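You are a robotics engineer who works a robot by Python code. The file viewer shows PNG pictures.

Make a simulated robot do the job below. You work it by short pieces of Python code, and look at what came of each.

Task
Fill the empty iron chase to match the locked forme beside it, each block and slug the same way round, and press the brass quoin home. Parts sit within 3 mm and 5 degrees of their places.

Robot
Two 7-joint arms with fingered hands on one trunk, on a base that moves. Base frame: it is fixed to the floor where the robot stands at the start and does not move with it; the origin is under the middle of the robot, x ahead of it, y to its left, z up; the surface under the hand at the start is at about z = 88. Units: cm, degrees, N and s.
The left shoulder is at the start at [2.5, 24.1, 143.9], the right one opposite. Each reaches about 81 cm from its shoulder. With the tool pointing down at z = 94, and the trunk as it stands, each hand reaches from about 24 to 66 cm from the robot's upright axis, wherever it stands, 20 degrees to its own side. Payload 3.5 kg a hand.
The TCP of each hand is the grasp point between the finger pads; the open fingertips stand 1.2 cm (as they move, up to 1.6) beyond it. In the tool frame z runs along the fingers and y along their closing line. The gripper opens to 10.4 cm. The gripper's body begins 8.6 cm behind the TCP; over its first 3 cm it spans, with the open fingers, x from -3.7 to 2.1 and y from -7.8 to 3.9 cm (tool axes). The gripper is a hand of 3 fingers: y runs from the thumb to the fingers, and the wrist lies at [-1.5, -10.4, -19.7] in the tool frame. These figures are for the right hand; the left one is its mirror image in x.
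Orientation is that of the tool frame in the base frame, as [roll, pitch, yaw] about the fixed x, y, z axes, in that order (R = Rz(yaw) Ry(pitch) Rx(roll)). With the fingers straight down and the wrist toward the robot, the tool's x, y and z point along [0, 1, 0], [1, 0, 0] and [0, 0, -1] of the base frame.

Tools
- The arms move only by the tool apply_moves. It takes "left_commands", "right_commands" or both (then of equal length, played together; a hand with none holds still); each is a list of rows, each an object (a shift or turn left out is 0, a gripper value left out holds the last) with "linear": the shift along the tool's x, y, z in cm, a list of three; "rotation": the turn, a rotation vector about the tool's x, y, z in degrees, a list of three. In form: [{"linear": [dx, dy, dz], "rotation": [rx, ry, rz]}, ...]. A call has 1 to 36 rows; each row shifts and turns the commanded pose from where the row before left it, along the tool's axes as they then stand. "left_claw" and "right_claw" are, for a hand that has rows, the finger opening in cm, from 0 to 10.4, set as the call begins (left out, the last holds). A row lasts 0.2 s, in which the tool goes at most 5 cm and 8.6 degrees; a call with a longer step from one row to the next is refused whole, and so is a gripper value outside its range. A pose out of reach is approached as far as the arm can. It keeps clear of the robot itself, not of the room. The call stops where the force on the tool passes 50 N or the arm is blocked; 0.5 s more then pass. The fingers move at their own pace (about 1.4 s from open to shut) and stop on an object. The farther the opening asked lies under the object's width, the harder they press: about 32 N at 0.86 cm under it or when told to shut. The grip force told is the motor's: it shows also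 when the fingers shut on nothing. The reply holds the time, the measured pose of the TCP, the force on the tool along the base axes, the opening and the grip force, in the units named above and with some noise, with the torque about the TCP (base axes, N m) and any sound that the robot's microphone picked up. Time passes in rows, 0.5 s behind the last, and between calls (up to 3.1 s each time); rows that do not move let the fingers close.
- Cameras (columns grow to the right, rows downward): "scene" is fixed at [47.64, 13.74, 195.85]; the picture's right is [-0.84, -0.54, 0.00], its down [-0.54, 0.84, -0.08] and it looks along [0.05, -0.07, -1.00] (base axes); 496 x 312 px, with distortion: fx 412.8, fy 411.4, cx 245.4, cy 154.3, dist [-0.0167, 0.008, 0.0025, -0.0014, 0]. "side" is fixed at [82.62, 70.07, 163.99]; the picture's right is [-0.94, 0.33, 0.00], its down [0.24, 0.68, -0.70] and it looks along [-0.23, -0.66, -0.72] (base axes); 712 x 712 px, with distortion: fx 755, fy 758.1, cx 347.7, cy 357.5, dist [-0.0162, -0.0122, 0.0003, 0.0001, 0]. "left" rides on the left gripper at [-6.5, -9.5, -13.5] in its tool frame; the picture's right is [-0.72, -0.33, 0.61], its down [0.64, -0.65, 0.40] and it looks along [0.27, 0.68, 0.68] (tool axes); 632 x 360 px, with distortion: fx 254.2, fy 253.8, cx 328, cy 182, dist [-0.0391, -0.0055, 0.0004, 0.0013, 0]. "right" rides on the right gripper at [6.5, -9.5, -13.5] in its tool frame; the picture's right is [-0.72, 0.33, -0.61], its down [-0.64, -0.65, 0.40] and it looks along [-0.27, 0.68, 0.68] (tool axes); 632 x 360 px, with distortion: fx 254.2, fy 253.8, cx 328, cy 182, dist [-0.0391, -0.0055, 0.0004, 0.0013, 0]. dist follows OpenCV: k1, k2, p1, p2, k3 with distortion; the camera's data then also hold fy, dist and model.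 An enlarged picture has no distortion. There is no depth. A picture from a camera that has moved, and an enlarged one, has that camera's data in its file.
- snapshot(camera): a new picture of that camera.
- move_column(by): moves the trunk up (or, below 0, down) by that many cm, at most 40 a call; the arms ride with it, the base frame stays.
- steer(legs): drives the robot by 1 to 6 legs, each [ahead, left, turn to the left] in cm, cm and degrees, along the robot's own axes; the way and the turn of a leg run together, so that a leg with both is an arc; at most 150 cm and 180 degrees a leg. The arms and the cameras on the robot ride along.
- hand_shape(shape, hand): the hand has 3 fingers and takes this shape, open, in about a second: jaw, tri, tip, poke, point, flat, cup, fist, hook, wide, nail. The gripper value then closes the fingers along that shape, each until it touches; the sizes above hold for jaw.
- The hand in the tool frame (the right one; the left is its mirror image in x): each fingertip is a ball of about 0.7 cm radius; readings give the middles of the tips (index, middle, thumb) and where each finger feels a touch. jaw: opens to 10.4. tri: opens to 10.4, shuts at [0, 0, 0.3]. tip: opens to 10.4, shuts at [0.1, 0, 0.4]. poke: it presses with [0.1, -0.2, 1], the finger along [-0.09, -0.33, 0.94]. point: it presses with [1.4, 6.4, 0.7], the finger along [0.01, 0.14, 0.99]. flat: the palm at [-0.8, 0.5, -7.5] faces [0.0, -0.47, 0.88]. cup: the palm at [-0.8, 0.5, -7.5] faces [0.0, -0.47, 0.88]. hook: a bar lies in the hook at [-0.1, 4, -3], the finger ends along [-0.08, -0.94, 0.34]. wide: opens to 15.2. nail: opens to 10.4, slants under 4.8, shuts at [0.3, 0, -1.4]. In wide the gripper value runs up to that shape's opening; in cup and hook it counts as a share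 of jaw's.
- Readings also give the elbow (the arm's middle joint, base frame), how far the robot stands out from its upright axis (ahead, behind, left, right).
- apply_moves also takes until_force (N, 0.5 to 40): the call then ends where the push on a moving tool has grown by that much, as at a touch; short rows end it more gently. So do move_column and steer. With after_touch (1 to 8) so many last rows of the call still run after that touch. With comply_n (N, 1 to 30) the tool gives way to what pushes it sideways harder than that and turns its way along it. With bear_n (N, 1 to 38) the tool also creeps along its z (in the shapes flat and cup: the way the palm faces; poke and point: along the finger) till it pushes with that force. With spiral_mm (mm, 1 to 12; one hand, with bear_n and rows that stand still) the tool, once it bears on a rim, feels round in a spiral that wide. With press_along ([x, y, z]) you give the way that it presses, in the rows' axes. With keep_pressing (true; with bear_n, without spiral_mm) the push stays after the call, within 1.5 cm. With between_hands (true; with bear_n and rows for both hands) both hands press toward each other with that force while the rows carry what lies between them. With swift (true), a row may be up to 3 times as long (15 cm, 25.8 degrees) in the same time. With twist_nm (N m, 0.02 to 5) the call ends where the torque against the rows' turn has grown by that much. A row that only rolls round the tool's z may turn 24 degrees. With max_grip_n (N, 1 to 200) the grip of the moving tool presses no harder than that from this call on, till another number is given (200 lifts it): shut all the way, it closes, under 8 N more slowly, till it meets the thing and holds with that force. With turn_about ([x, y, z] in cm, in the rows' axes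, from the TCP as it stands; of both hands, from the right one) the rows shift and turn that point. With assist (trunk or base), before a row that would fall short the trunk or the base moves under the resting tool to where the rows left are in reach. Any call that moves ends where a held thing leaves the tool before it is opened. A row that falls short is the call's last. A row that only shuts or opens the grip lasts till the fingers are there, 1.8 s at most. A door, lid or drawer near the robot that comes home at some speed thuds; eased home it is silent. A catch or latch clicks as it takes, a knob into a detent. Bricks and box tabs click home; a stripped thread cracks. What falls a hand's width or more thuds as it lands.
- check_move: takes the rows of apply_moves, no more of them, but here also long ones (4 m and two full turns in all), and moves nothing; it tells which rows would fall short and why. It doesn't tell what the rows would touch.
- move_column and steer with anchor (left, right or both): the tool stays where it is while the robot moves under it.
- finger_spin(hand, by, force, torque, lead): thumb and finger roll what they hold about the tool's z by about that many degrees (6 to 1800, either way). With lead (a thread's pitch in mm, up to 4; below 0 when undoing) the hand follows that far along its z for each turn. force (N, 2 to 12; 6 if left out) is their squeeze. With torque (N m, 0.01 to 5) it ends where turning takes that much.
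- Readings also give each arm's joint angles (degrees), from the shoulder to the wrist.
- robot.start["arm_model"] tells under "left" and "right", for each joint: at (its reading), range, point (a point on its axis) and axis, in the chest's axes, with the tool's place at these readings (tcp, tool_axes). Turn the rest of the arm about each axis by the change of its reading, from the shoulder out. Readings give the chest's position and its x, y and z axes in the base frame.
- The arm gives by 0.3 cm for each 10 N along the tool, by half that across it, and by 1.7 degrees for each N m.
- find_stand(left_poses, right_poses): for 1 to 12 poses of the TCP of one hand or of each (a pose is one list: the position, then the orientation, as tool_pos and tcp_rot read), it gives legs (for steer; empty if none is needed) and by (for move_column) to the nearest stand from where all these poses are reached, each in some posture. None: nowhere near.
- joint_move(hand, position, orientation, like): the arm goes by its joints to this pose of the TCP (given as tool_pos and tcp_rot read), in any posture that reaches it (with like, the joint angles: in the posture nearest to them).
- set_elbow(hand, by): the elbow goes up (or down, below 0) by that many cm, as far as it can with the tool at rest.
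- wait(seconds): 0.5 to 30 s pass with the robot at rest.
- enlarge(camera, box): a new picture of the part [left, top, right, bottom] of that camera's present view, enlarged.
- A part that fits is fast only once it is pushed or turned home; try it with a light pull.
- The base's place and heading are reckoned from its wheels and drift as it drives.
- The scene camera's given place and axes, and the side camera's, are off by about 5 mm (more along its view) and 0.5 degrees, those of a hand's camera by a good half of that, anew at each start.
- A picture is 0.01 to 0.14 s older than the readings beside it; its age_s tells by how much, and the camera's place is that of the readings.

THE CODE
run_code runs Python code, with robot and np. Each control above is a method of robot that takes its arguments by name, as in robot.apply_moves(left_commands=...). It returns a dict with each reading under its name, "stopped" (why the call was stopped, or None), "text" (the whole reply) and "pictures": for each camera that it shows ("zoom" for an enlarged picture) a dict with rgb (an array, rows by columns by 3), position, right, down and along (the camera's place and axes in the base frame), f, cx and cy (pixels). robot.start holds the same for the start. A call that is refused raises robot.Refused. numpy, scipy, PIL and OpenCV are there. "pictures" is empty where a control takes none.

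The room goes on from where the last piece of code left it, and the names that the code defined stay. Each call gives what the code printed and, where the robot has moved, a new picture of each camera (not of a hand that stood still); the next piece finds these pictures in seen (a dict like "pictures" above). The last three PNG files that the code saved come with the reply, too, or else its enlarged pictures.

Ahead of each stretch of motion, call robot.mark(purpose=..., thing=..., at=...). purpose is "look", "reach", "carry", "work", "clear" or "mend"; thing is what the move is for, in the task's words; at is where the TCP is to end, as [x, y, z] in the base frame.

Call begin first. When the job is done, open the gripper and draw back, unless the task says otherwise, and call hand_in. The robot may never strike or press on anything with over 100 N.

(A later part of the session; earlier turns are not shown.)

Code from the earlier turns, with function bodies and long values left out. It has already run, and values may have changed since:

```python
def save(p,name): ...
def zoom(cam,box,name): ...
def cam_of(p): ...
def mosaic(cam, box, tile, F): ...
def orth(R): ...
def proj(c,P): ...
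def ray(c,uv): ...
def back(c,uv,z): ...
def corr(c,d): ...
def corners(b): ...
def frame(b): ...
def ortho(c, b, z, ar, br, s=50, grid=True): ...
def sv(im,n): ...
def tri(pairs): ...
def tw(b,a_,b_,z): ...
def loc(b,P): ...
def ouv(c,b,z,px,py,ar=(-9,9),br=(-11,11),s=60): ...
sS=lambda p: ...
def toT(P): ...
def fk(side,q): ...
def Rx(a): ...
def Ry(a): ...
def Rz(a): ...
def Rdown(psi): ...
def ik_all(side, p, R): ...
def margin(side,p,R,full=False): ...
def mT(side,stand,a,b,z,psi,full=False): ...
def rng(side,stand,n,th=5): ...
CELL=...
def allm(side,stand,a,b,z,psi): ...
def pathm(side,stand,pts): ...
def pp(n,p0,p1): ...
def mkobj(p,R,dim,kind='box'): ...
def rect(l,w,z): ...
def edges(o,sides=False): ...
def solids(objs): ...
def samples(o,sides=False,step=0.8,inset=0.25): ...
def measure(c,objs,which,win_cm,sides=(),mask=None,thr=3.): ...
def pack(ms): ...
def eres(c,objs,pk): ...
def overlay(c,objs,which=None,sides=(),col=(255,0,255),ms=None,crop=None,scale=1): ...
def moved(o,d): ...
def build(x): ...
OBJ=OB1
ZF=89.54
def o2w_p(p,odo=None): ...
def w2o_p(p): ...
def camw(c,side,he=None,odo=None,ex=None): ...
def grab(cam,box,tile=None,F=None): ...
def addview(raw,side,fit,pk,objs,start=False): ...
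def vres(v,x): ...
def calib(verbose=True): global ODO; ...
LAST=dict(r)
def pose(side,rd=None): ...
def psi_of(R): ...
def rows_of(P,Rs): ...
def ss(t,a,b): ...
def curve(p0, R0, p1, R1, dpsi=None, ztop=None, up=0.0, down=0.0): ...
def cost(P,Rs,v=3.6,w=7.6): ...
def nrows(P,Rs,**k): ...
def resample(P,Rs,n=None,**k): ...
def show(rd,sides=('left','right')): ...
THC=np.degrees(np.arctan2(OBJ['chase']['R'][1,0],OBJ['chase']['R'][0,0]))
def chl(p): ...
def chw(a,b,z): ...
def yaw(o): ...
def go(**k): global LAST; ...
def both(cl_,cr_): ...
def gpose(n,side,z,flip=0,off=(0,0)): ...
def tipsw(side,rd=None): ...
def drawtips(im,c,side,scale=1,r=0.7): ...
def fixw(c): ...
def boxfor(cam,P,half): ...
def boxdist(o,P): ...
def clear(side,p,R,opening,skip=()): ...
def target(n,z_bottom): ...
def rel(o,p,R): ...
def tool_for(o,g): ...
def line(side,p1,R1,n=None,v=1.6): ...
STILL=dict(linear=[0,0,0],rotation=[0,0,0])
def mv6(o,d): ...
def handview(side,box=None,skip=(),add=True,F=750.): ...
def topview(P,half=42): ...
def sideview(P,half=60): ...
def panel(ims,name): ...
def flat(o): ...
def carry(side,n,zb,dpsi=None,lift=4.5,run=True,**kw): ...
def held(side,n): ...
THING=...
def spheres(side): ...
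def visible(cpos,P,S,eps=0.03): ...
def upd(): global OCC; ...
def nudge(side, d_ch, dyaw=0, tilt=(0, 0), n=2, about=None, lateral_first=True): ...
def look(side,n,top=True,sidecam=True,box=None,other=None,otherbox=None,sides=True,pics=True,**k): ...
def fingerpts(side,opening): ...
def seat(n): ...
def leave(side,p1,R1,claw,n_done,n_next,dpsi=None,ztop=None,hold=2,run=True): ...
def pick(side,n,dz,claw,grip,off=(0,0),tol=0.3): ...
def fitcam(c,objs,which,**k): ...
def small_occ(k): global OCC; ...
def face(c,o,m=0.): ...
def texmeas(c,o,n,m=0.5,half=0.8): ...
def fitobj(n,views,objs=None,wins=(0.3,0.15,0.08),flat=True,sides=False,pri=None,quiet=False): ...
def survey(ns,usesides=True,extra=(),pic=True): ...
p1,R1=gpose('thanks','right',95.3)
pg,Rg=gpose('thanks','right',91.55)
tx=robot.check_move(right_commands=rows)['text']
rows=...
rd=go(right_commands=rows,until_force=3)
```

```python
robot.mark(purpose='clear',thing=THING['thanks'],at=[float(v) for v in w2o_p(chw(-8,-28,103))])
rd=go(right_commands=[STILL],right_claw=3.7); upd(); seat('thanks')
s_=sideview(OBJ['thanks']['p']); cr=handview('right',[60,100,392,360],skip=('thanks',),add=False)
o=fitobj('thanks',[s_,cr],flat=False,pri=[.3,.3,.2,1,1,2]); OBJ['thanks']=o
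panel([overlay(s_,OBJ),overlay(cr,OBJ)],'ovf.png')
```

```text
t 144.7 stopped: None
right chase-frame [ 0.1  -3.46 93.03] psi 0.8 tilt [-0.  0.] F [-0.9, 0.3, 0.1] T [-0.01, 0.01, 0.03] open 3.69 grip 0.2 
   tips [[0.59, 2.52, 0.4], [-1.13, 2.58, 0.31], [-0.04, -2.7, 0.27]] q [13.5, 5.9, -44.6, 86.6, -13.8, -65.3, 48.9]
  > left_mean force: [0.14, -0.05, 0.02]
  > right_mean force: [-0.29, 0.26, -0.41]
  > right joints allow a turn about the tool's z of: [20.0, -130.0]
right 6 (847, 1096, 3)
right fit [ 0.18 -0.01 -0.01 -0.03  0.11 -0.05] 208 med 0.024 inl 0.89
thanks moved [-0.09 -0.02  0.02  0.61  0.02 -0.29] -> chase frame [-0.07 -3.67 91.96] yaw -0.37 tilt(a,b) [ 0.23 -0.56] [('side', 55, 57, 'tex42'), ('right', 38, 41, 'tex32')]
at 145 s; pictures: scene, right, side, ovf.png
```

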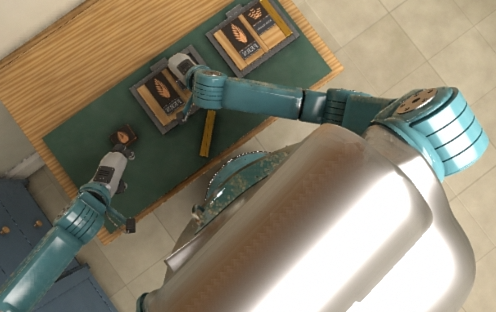

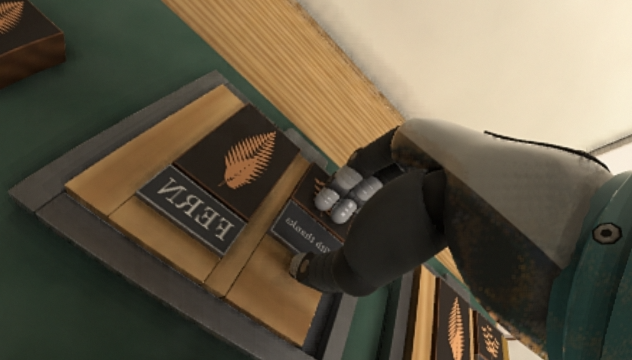

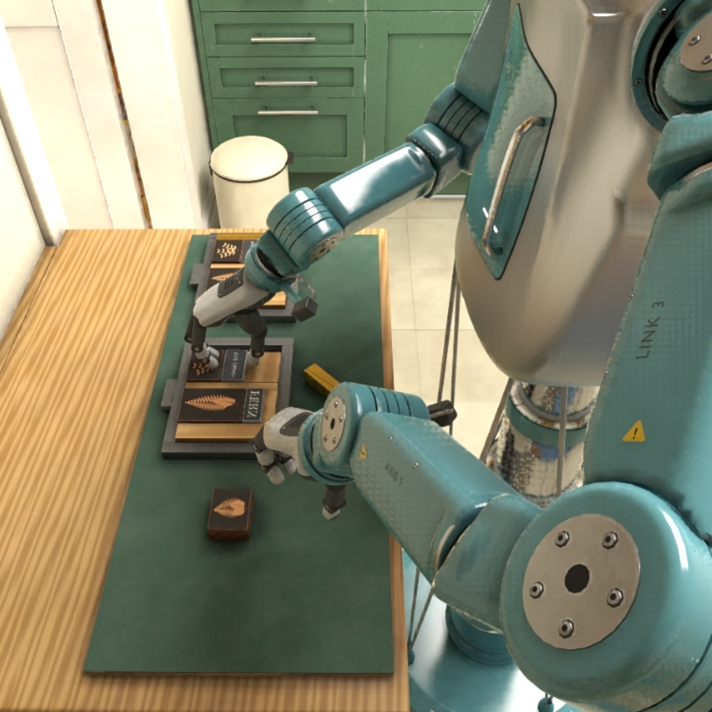

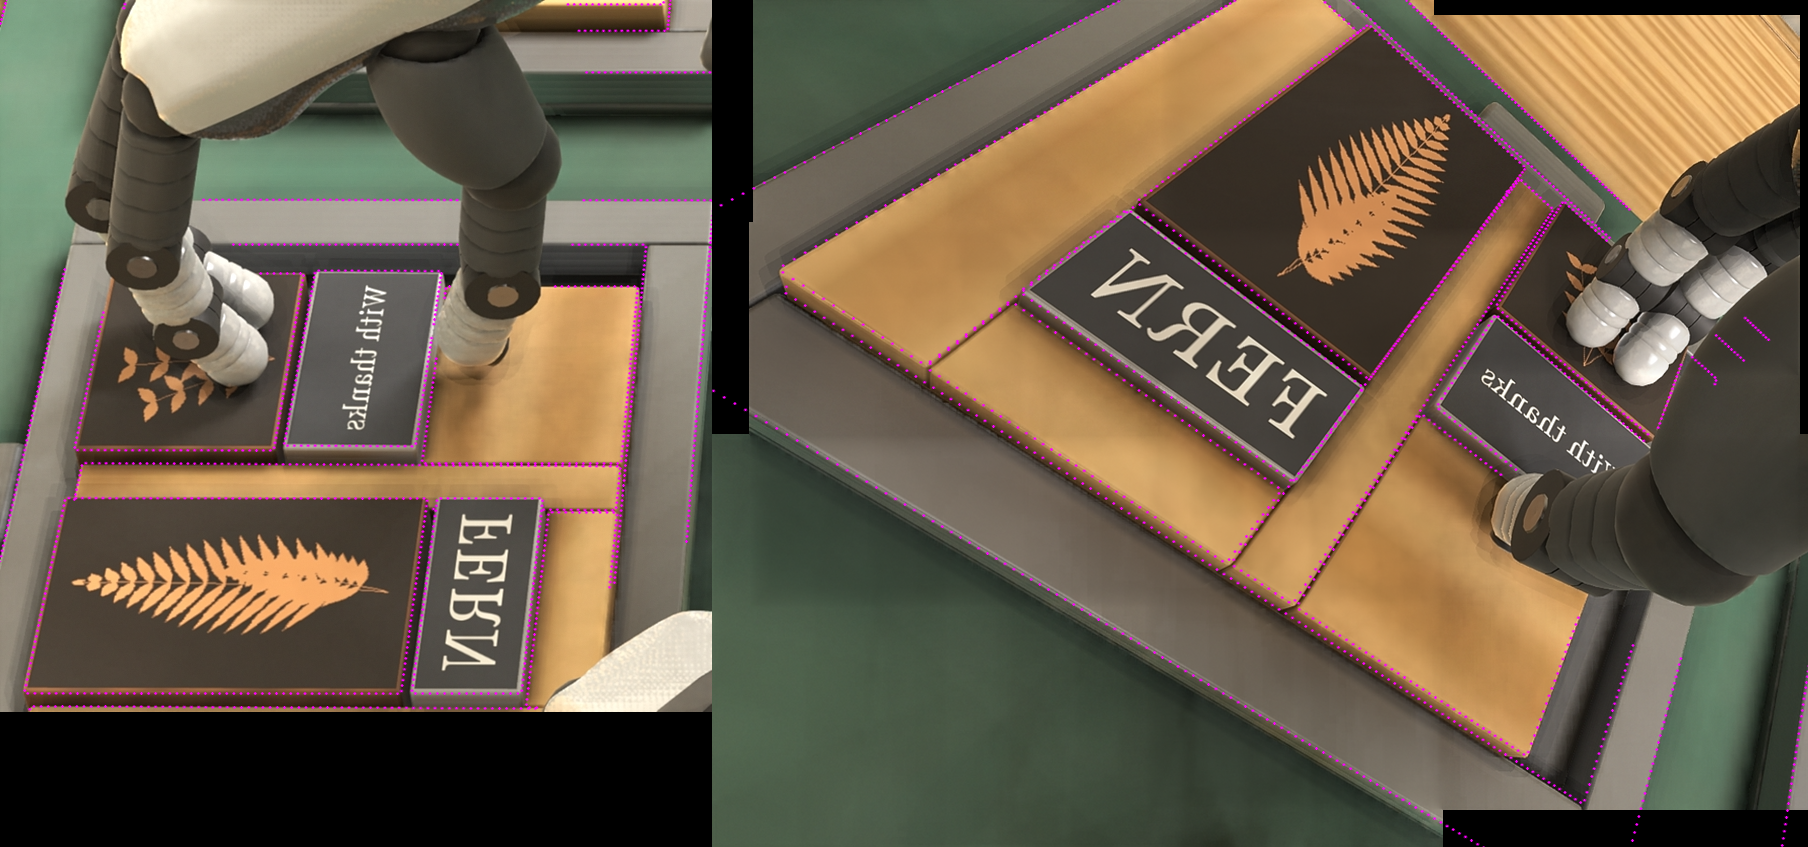

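```python
seat('thanks')
p1,R1=chw(-5,-31,100),Rdown(THC+35)
p,R=pose('right'); rows=rows_of(*resample(*curve(p,R,p1,R1,ztop=100.2,up=0.12)))
robot.mark(purpose='clear',thing=THING['thanks'],at=[float(v) for v in w2o_p(p1)])
rd=go(right_commands=rows,right_claw=10.4); upd()
survey(['wide','reglet','short','fern','fslug','square','sprig','thanks'],usesides=True)
robot.mark(purpose='reach',thing=THING['quoin'],at=[float(v) for v in w2o_p(OBJ['quoin']['p'])])
rd=robot.hand_shape(shape='wide',hand='left'); LAST={**LAST,**rd}; show(rd,['left'])
p1,R1=gpose('quoin','left',95); print(psi_of(R1)-THC)
p,R=pose('left'); P,Rs=resample(*curve(p,R,p1,R1,down=0.05)); rows=rows_of(P,Rs)
pg,Rg=gpose('quoin','left',91.0); g=rel(OBJ['quoin'],pg,Rg); p2,R2=tool_for(target('quoin',92.3),g); p3,_=tool_for(target('quoin',ZF),g)
P2,Rs2=resample(*curve(pg,Rg,p2,R2,ztop=96.5,up=0.1,down=0.08),n=14)
print(robot.check_move(left_commands=rows_of(np.r_[P,P2,[p3]],np.r_[Rs,Rs2,[R2]]))['text'])
```

```text
t 147.8 stopped: None
right chase-frame [ -4.78 -31.11 100.  ] psi 34.7 tilt [-0.24  0.14] F [0.4, 0.5, 0.7] T [0.03, 0.01, 0.03] open 9.79 grip 0.1 
   tips [[0.64, 5.72, 0.3], [-1.05, 5.94, 0.41], [-0.01, -5.89, 0.27]] q [6.3, 65.6, -35.9, 106.5, 60.2, -34.7, -5.6]
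  > right joints allow a turn about the tool's z of: [150.0, -180.0]
wide moved [-0.  0.  0. -0.  0.  0.] -> chase frame [-0.03  7.29 91.54] yaw -0.21 tilt(a,b) [0. 0.] [('scene', 28, 30, 'tex0'), ('side', 27, 27, 'tex0')]
reglet moved [0.01 0.01 0.   0.   0.   0.03] -> chase frame [-0.05 -0.1  91.54] yaw -0.35 tilt(a,b) [0. 0.] [('scene', 22, 30, 'tex0'), ('side', 18, 18, 'tex0')]
short moved [-0.    0.    0.   -0.   -0.   -0.01] -> chase frame [-5.27  3.39 91.54] yaw -0.27 tilt(a,b) [-0.  0.] [('scene', 8, 14, 'tex0'), ('side', 9, 9, 'tex0')]
fern moved [ 0.    0.    0.07  0.    0.   -0.01] -> chase frame [ 2.03  3.35 92.01] yaw -0.00 tilt(a,b) [0. 0.] [('scene', 108, 128, 'tex98'), ('side', 126, 128, 'tex98')]
fslug moved [ 0.    0.    0.    0.   -0.    0.02] -> chase frame [-3.29  3.34 91.94] yaw 0.09 tilt(a,b) [-0. -0.] [('scene', 34, 44, 'tex28'), ('side', 30, 44, 'tex28')]
square moved [-0.01  0.01 -0.   -0.   -0.   -0.12] -> chase frame [-3.82 -3.56 91.54] yaw -0.10 tilt(a,b) [-0.  0.] [('scene', 17, 22, 'tex0'), ('side', 21, 22, 'tex0')]
sprig moved [-0.    0.    0.06  0.   -0.   -0.06] -> chase frame [ 3.81 -3.58 92.  ] yaw -0.08 tilt(a,b) [-0. -0.] [('scene', 63, 77, 'tex58'), ('side', 79, 79, 'tex58')]
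thanks moved [ 0.01  0.05  0.07  0.   -0.   -0.01] -> chase frame [-0.08 -3.62 92.01] yaw -0.38 tilt(a,b) [-0. -0.] [('scene', 60, 60, 'tex42'), ('side', 58, 60, 'tex42')]
t 149.3 stopped: None
left chase-frame [-11.26  21.17  99.21] psi -44.8 tilt [0.32 0.26] F [0.2, -1.0, -1.7] T [0.05, 0.01, 0.0] open 14.76 grip 0.1 
   tips [[-0.62, 8.12, -1.34], [1.15, 7.99, -1.05], [0.02, -8.36, -1.39]] q [48.8, 64.5, -97.3, 121.3, 20.3, -32.2, 42.5]
-46.58443961342751
every row is in reach
left fingertips at the last pose, as now bent (base frame): [[80.1, -7.9, 93.0], [80.7, -6.3, 92.9], [64.7, -1.7, 93.1]]
at 150 s; pictures: scene, right, left, side, ovf.png
```

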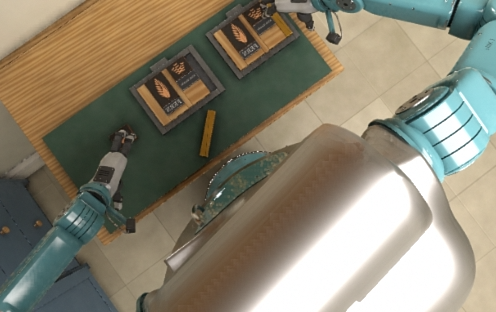

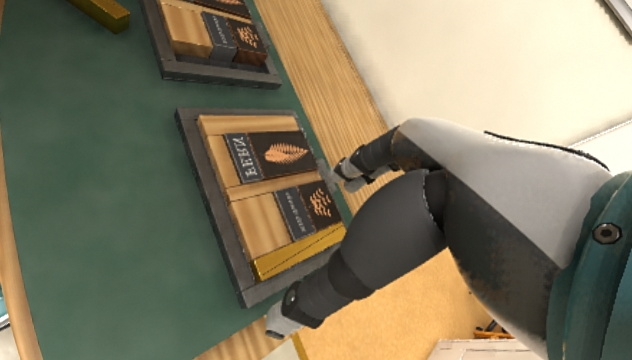

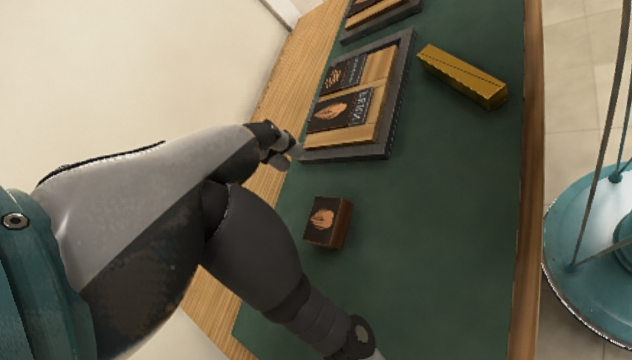

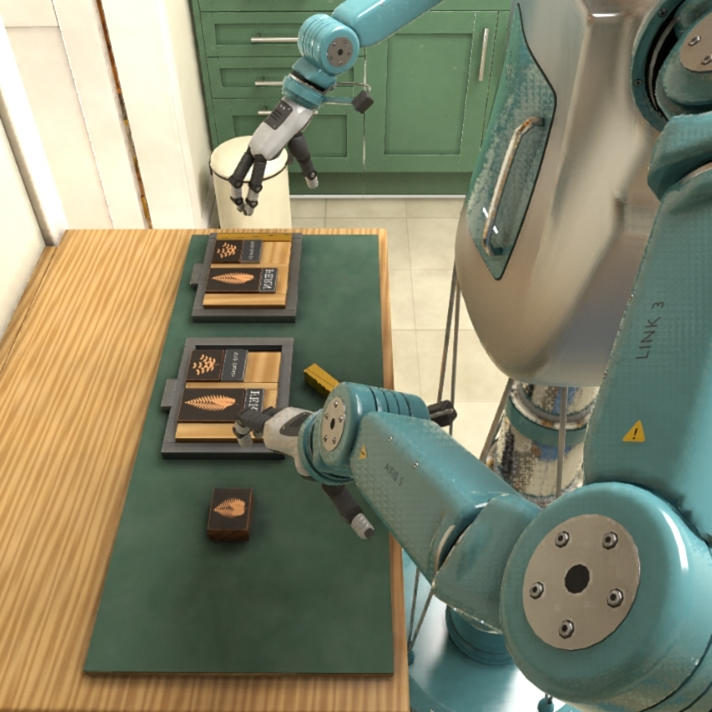

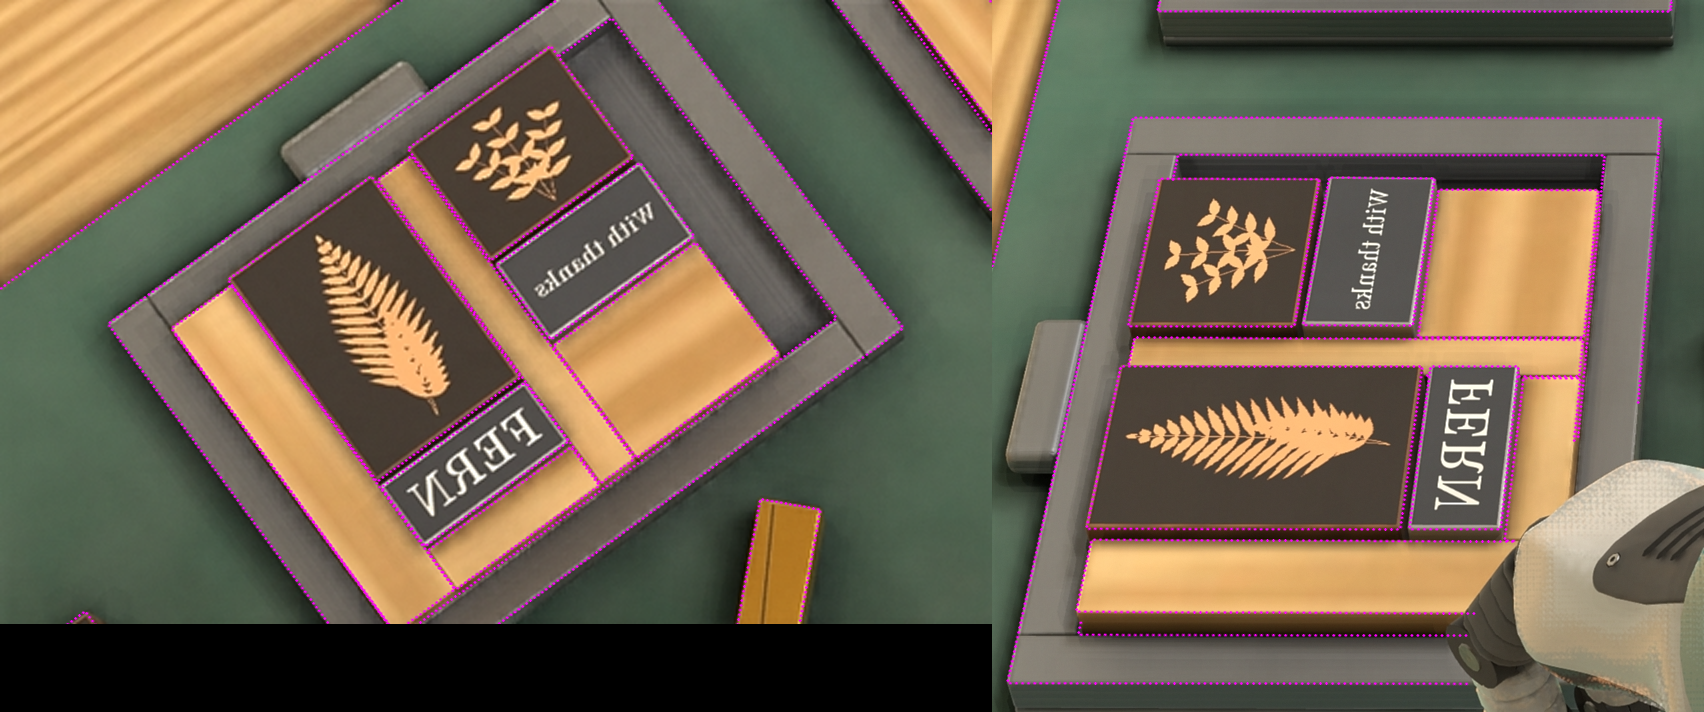

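```python
p1,R1=gpose('quoin','left',93.6)
p,R=pose('left'); rows=rows_of(*resample(*curve(p,R,p1,R1,down=0.2)))
rd=go(left_commands=rows,left_claw=13.0); upd(); print('err',pose('left')[0]-p1)
cl=handview('left',[200,60,560,360]); calib(False)
t=topview(OBJ['quoin']['p']); s_=sideview(OBJ['quoin']['p'],75)
print(chl(tipsw('left')[0]),chl(tipsw('left')[1]),chl(tipsw('left')[2]))
sv(drawtips(overlay(cl,OBJ),cl,'left'),'ovl.png'); panel([drawtips(overlay(t,OBJ,scale=2),t,'left',2),drawtips(overlay(s_,OBJ),s_,'left')],'ovf.png')
```

```text
t 154.1 stopped: None
left chase-frame [-13.95   0.48  93.74] psi -46.5 tilt [-0.35  0.06] F [0.8, -0.5, -0.5] T [-0.01, 0.0, 0.0] open 13.08 grip 0.0 
   tips [[-0.6, 7.08, -0.59], [1.08, 7.24, -0.44], [0.02, -7.25, -0.6]] q [37.6, 26.4, -94.5, 106.2, 6.4, -53.3, 53.0]
  > left joints allow a turn about the tool's z of: [50.0, -90.0]
err [ 0.31 -0.02  0.14]
left 6 (944, 1148, 3)
left fit [ 0.   -0.   -0.04  0.09 -0.03  0.04] 208 med 0.011 inl 0.98
HE L [ 0.03 -0.18  0.36 -0.27  0.17 -0.37] R [ 0.1   0.1   0.13 -0.18  0.07 -0.09] ODO [-0.31  0.15 -0.15 -0.14] +- [0.02 0.03 0.17 0.04]
[-9.52 -5.08 94.3 ] [-8.19 -4.04 94.14] [-18.93   5.74  94.35]
at 158 s; pictures: scene, left, side, ovl.png, ovf.png
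```

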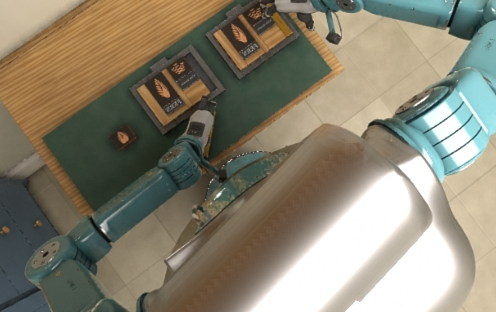

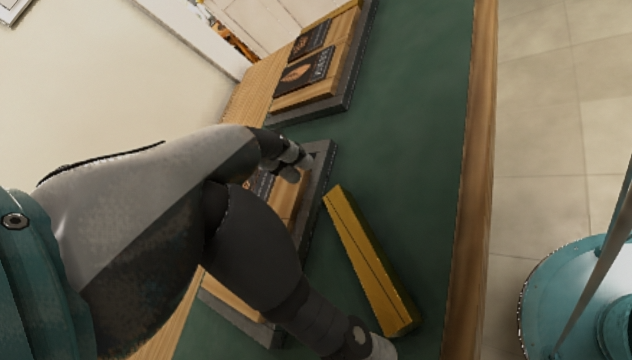

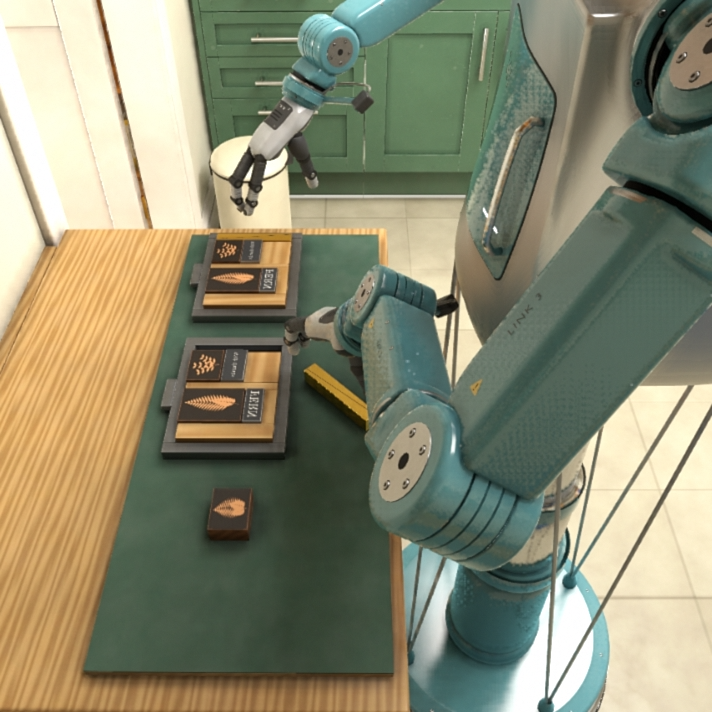

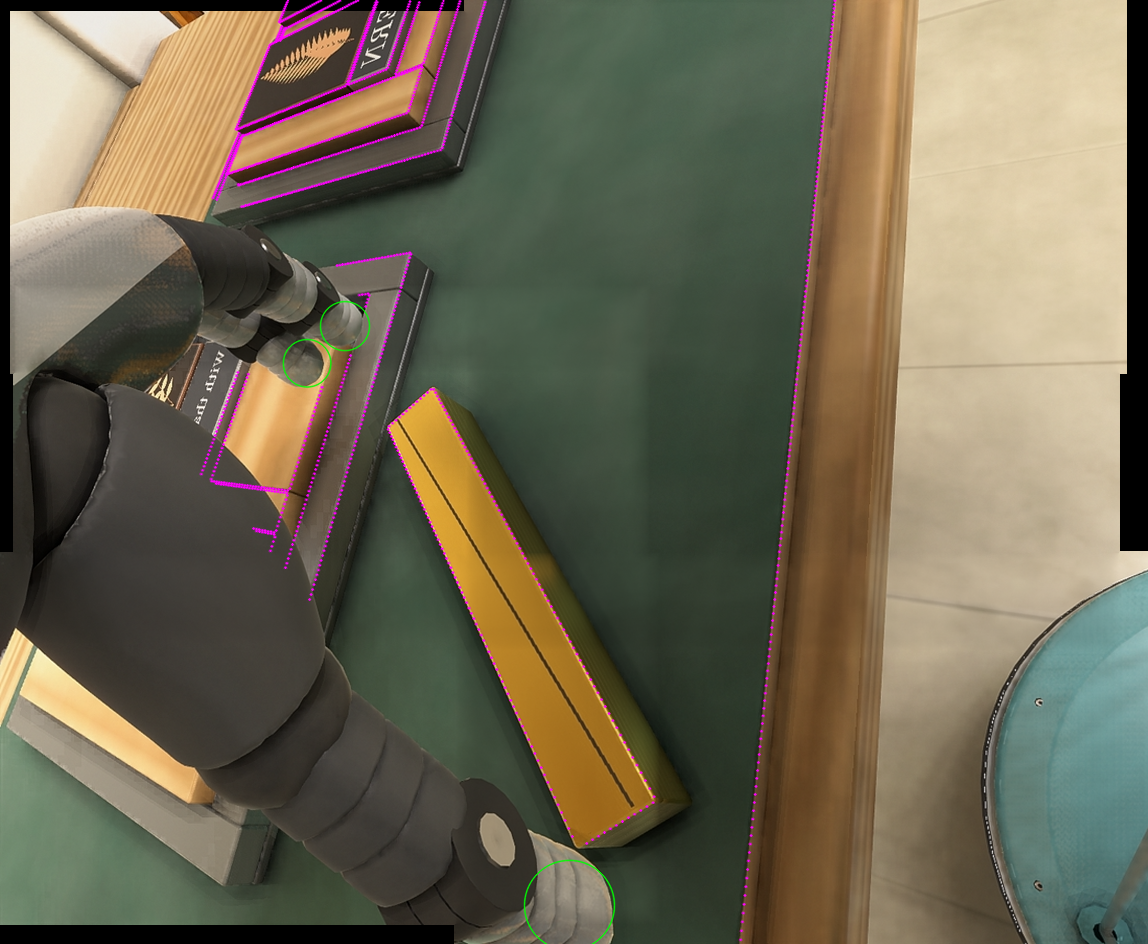

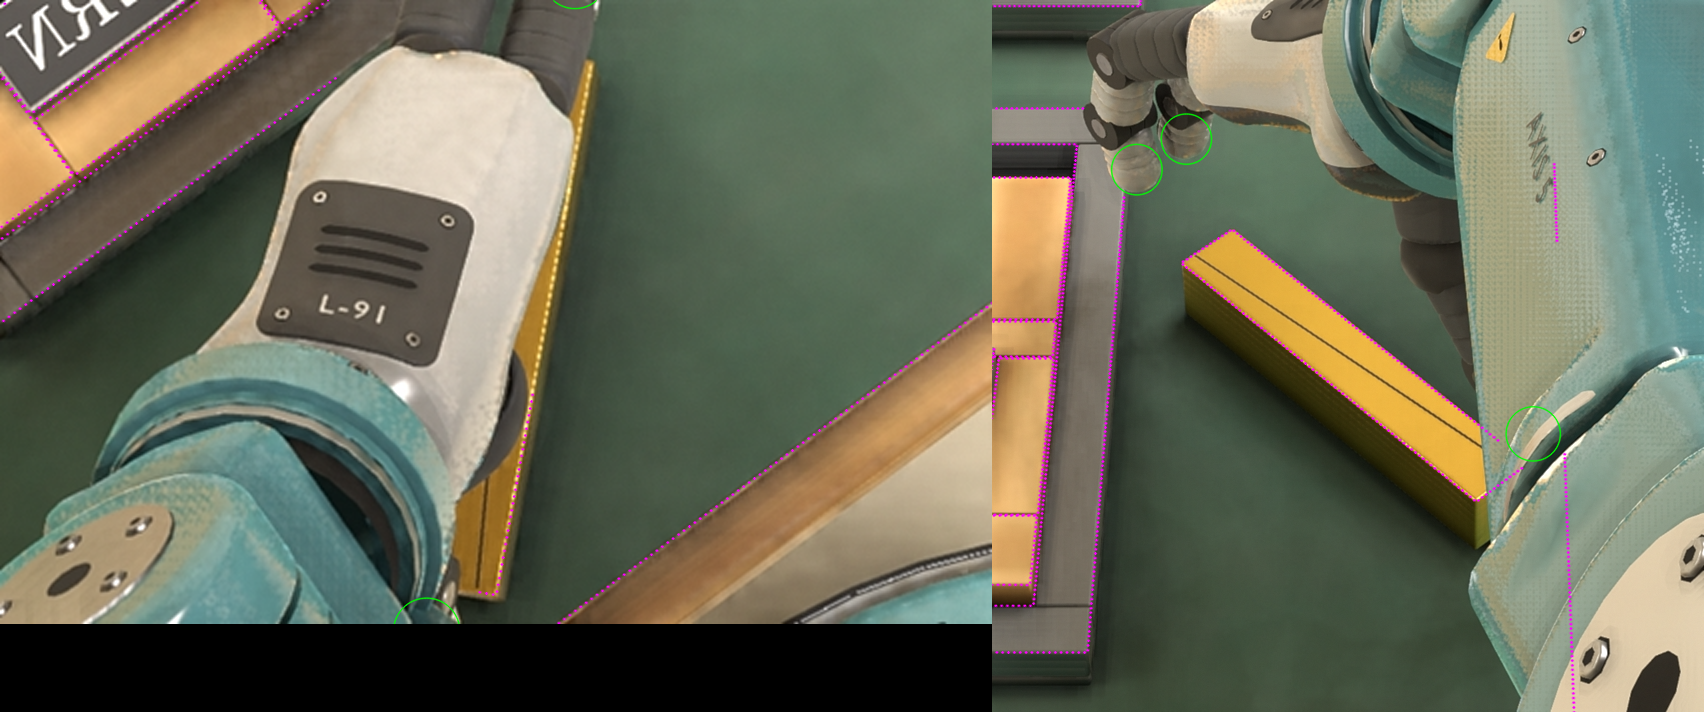

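```python
pg,Rg=gpose('quoin','left',OBJ['quoin']['p'][2]-0.5); pg=pg-Rg[:,0]*0.03
rd=go(left_commands=line('left',pg,Rg,v=1.2),until_force=5); upd(); print('err',pose('left')[0]-pg)
def toolfrom(c,V0,side):
    # tool pose implied by the fitted hand camera
    c0=camw(V0,side); p,R=pose(side); Q=c['R'].T@c0['R']; return c['pos']+Q@(p-c0['pos']),Q@R
V0=grab('left',[200,60,560,360],(210,120),750.); cl,pk=fitcam(camw(V0,'left'),OBJ,list(OBJ),wins=(0.25,0.15,0.1),pri=(.3,.3,.3,.4,.4,.4))
for nm,(p,R) in (('reading',pose('left')),('camera',toolfrom(cl,V0,'left'))):
    o=OBJ['quoin']; print(nm,'tips in the quoin frame',((p+np.array(LAST['left_fingertips'])@R.T)-o['p'])@o['R'])
s_=sideview(tipsw('left')[0],40)
panel([drawtips(overlay(cl,OBJ),cl,'left'),drawtips(overlay(s_,OBJ),s_,'left')],'ovf.png')
```

```text
t 161.7 stopped: None
left chase-frame [-14.5   -0.04  90.71] psi -46.5 tilt [ 0.39 -0.16] F [-0.9, -0.5, 0.1] T [-0.01, -0.01, 0.0] open 13.08 grip 0.1 
   tips [[-0.59, 7.22, -0.62], [1.08, 7.24, -0.44], [0.02, -7.25, -0.6]] q [34.3, 24.4, -94.6, 100.4, 2.1, -49.8, 53.8]
  > left joints allow a turn about the tool's z of: [50.0, -80.0]
err [-0.35 -0.31 -0.13]
left 6 (944, 1148, 3)
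left fit [-0.13  0.04 -0.02  0.08  0.03 -0.05] 154 med 0.013 inl 0.99
reading tips in the quoin frame [[ 7.36 -1.26  0.02]
 [ 7.38  0.41 -0.15]
 [-7.11 -0.67 -0.07]]
camera tips in the quoin frame [[ 7.34 -1.13  0.1 ]
 [ 7.36  0.54 -0.07]
 [-7.13 -0.54  0.02]]
at 165 s; pictures: scene, left, side, ovf.png
```

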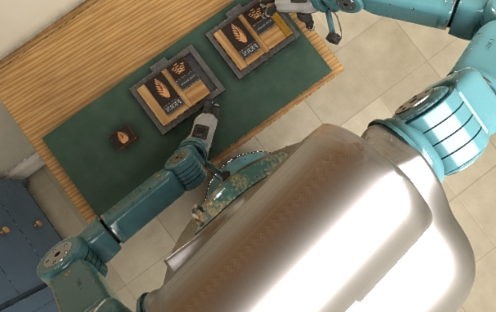

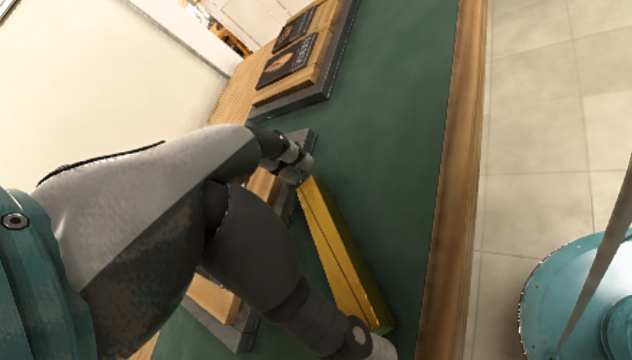

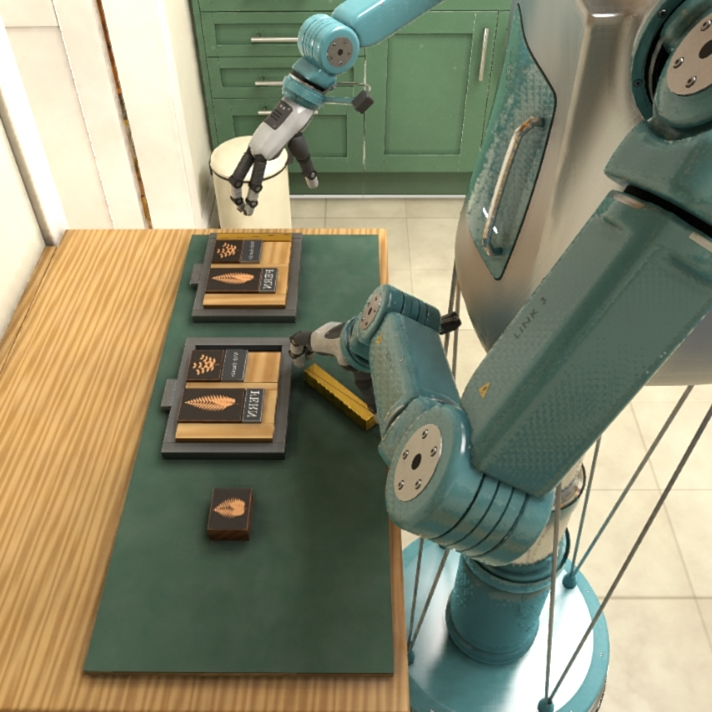

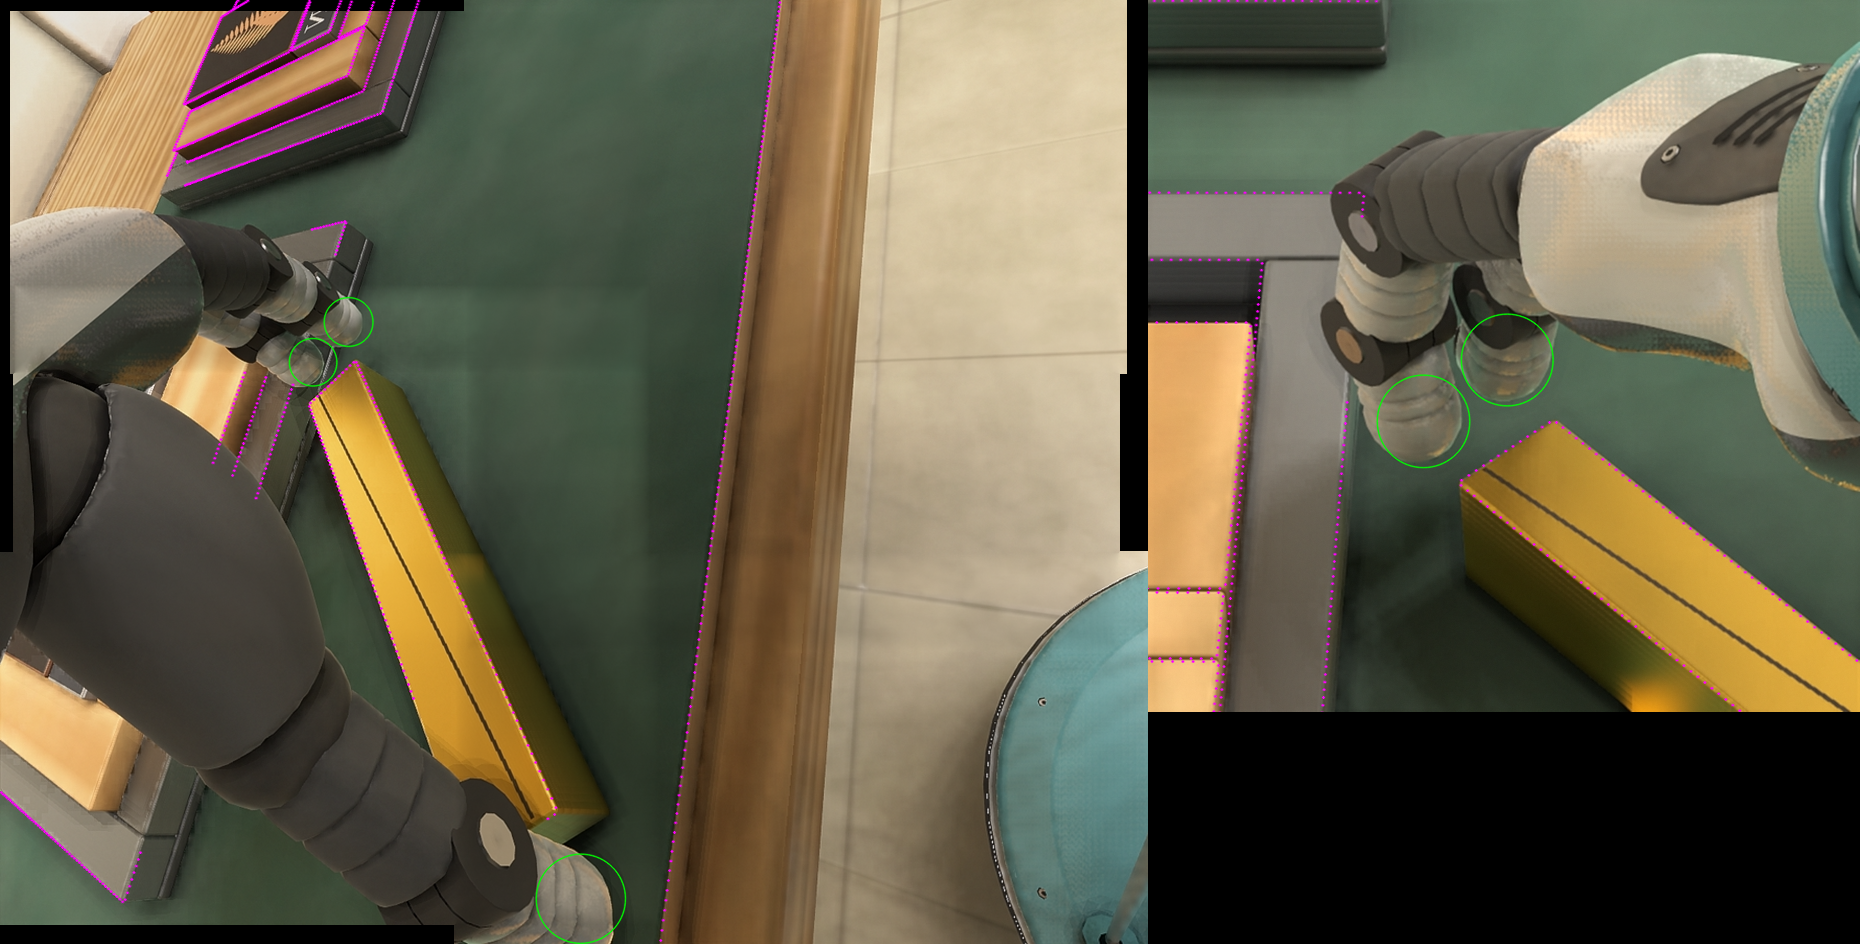

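```python
d=OBJ['chase']['R'].T@(OBJ['quoin']['R']@np.array([-0.1,0.32,0.05]))
rd=go(left_commands=nudge('left',d,n=1,lateral_first=False)); upd()
V0=grab('left',[200,60,560,360],(210,120),750.); cl,pk=fitcam(camw(V0,'left'),OBJ,list(OBJ),wins=(0.25,0.15,0.1),pri=(.3,.3,.3,.4,.4,.4))
p,R=toolfrom(cl,V0,'left'); o=OBJ['quoin']; tq=((p+np.array(LAST['left_fingertips'])@R.T)-o['p'])@o['R']; print(tq)
if abs(tq[:2,1].mean())<0.15:
    rd=go(left_commands=[STILL],left_claw=0,max_grip_n=20); upd()
    V=look('left','quoin',box=[200,60,560,360],top=True,pri=[.3,.3,.1,1,1,3])
```

```text
t 167.7 stopped: None
left chase-frame [-14.45   0.36  90.93] psi -46.4 tilt [ 0.39 -0.16] F [0.4, -0.4, 0.7] T [-0.02, 0.01, 0.0] open 13.08 grip 0.1 
   tips [[-0.59, 7.22, -0.62], [1.08, 7.24, -0.44], [0.02, -7.25, -0.6]] q [34.4, 24.9, -94.5, 100.6, 2.2, -49.5, 53.7]
  > left joints allow a turn about the tool's z of: [50.0, -80.0]
left 6 (944, 1148, 3)
left fit [ 0.02 -0.08 -0.09  0.04  0.03  0.01] 152 med 0.014 inl 0.98
[[ 7.08 -1.01  0.32]
 [ 7.09  0.66  0.15]
 [-7.39 -0.45  0.23]]
at 169 s; pictures: scene, side, 551_zoom.png, 552_zoom.png, 553_zoom.png
```

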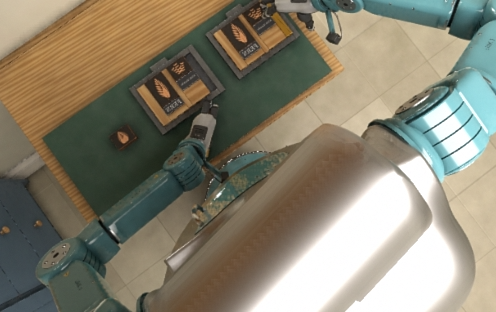

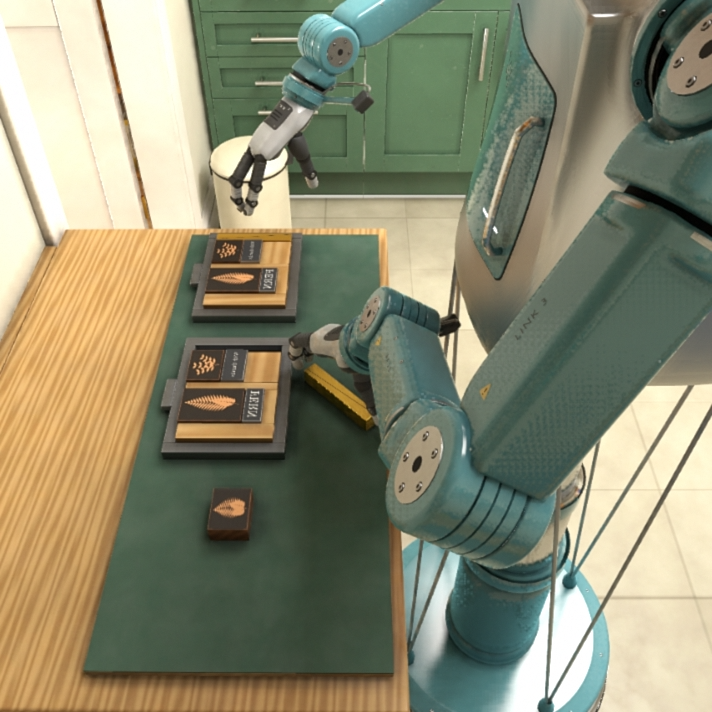

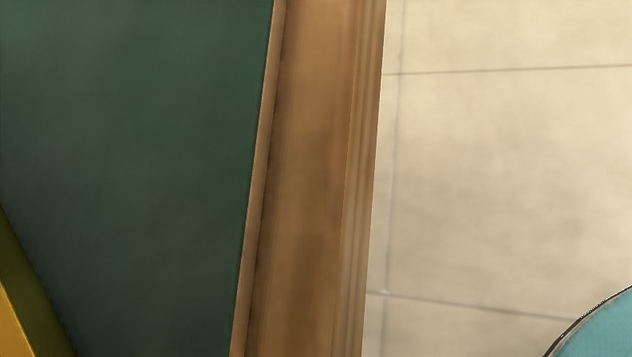

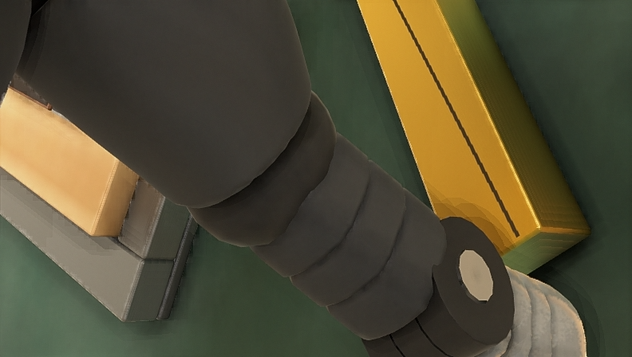

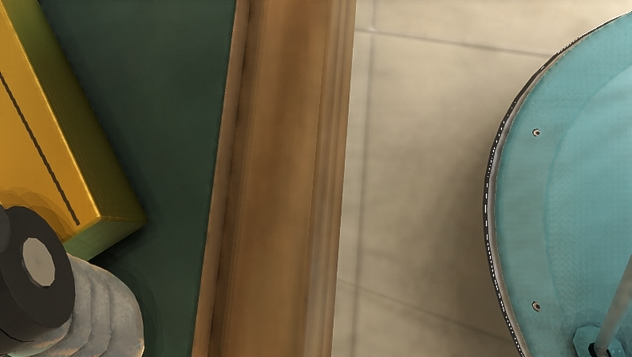

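```python
d=OBJ['chase']['R'].T@(OBJ['quoin']['R']@np.array([0.1,0.15,-0.2]))
p,R=pose('left')
robot.mark(purpose='reach',thing=THING['quoin'],at=[float(v) for v in w2o_p(p+OBJ['chase']['R']@d)])
go(left_commands=nudge('left',d,n=1,lateral_first=False),until_force=4)
rd=go(left_commands=[STILL],left_claw=0,max_grip_n=20)
print(rd['text'])
V=look('left','quoin',box=[200,60,560,360])
o=OBJ['quoin']; print((tipsw('left')-o['p'])@o['R'])
```

```text
t 170.0 stopped: None
left chase-frame [-14.28   0.48  90.52] psi -46.4 tilt [ 0.35 -0.06] F [-0.4, -0.2, 0.6] T [-0.01, 0.02, -0.02] open 13.08 grip 0.0 
   tips [[-0.59, 7.22, -0.62], [1.08, 7.24, -0.44], [0.02, -7.25, -0.6]] q [34.3, 24.7, -94.5, 99.8, 2.2, -48.9, 53.7]
  > left joints allow a turn about the tool's z of: [50.0, -80.0]
t 171.3 stopped: None
left chase-frame [-14.26   0.47  90.67] psi -46.4 tilt [ 0.39 -0.16] F [0.1, 0.8, 0.8] T [0.03, 0.0, 0.07] open 11.75 grip 19.9 
   tips [[-0.61, 6.5, -0.11], [1.2, 6.0, 0.19], [-0.02, -6.53, -0.21]] q [34.2, 24.8, -94.5, 99.9, 2.1, -48.9, 53.7]
  > left_mean force: [-0.04, -0.06, 0.6]
  > left_touch: [[-0.72, 6.04, -0.5], [0.81, 5.99, 0.14], [0.03, -5.92, -0.5]]
  > right_mean force: [-0.14, -0.01, -0.06]
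  > left joints allow a turn about the tool's z of: [50.0, -80.0]
time: 171.3
left_tool_pos: [61.88, 8.11, 90.82]
left_tcp_rot: [179.7, -0.3, 23.7]
left_contact_force: [0.1, 0.8, 0.8]
left_mean force: [-0.04, -0.06, 0.6]
left_wrist_torque: [0.03, 0.0, 0.07]
left_opening: 11.75
left_grasp_force: 19.9
left_shape: wide
left_fingertips: [[-0.61, 6.5, -0.11], [1.2, 6.0, 0.19], [-0.02, -6.53, -0.21]]
left_touch: [[-0.72, 6.04, -0.5], [0.81, 5.99, 0.14], [0.03, -5.92, -0.5]]
left_joint angles: [34.2, 24.8, -94.5, 99.9, 2.1, -48.9, 53.7]
left_elbow: [64.64, 44.05, 119.73]
right_tool_pos: [60.05, -24.83, 100.16]
right_tcp_rot: [-179.8, -0.2, 104.8]
right_contact_force: [-0.3, 0.0, 0.5]
right_mean force: [-0.14, -0.01, -0.06]
right_wrist_torque: [0.02, 0.01, 0.0]
right_opening: 9.79
right_grasp_force: 0.0
right_shape: jaw
right_fingertips: [[0.64, 5.72, 0.3], [-1.05, 5.94, 0.41], [-0.01, -5.89, 0.27]]
right_joint angles: [6.4, 65.6, -35.9, 106.5, 60.1, -34.8, -5.5]
right_elbow: [24.66, -31.85, 130.24]
left joints allow a turn about the tool's z of: [50.0, -80.0]
trunk travel left (down, up): [-53.4, 22.0]
robot x, y, heading: [36.13, 17.96, -19.7]
stands out: [44.6, 24.0, 40.0, 58.2]
chest position: [36.31, 17.93, 143.95]
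chest axes: [[0.9415, -0.3366, -0.0148], [0.3366, 0.9416, -0.0001], [0.014, -0.0049, 0.9999]]
left 6 (944, 1148, 3)
left fit [-0.03 -0.12 -0.15  0.2   0.06 -0.12] 113 med 0.01 inl 0.98
quoin moved [ 0.02 -0.2  -0.04  0.37 -1.89 -0.94] -> chase frame [-14.01   0.35  91.3 ] yaw -47.53 tilt(a,b) [-1.65 -0.98] [('left', 40, 42, 'tex0'), ('scene', 0, 0, 'tex0'), ('side', 23, 33, 'tex0')]
in hand [ 0.09  0.27 -0.63]
[[ 6.25 -0.6  -0.51]
 [ 5.71  1.2  -0.86]
 [-6.79 -0.25 -0.4 ]]
at 174 s; pictures: scene, left, side, ovl.png, ovf.png
```

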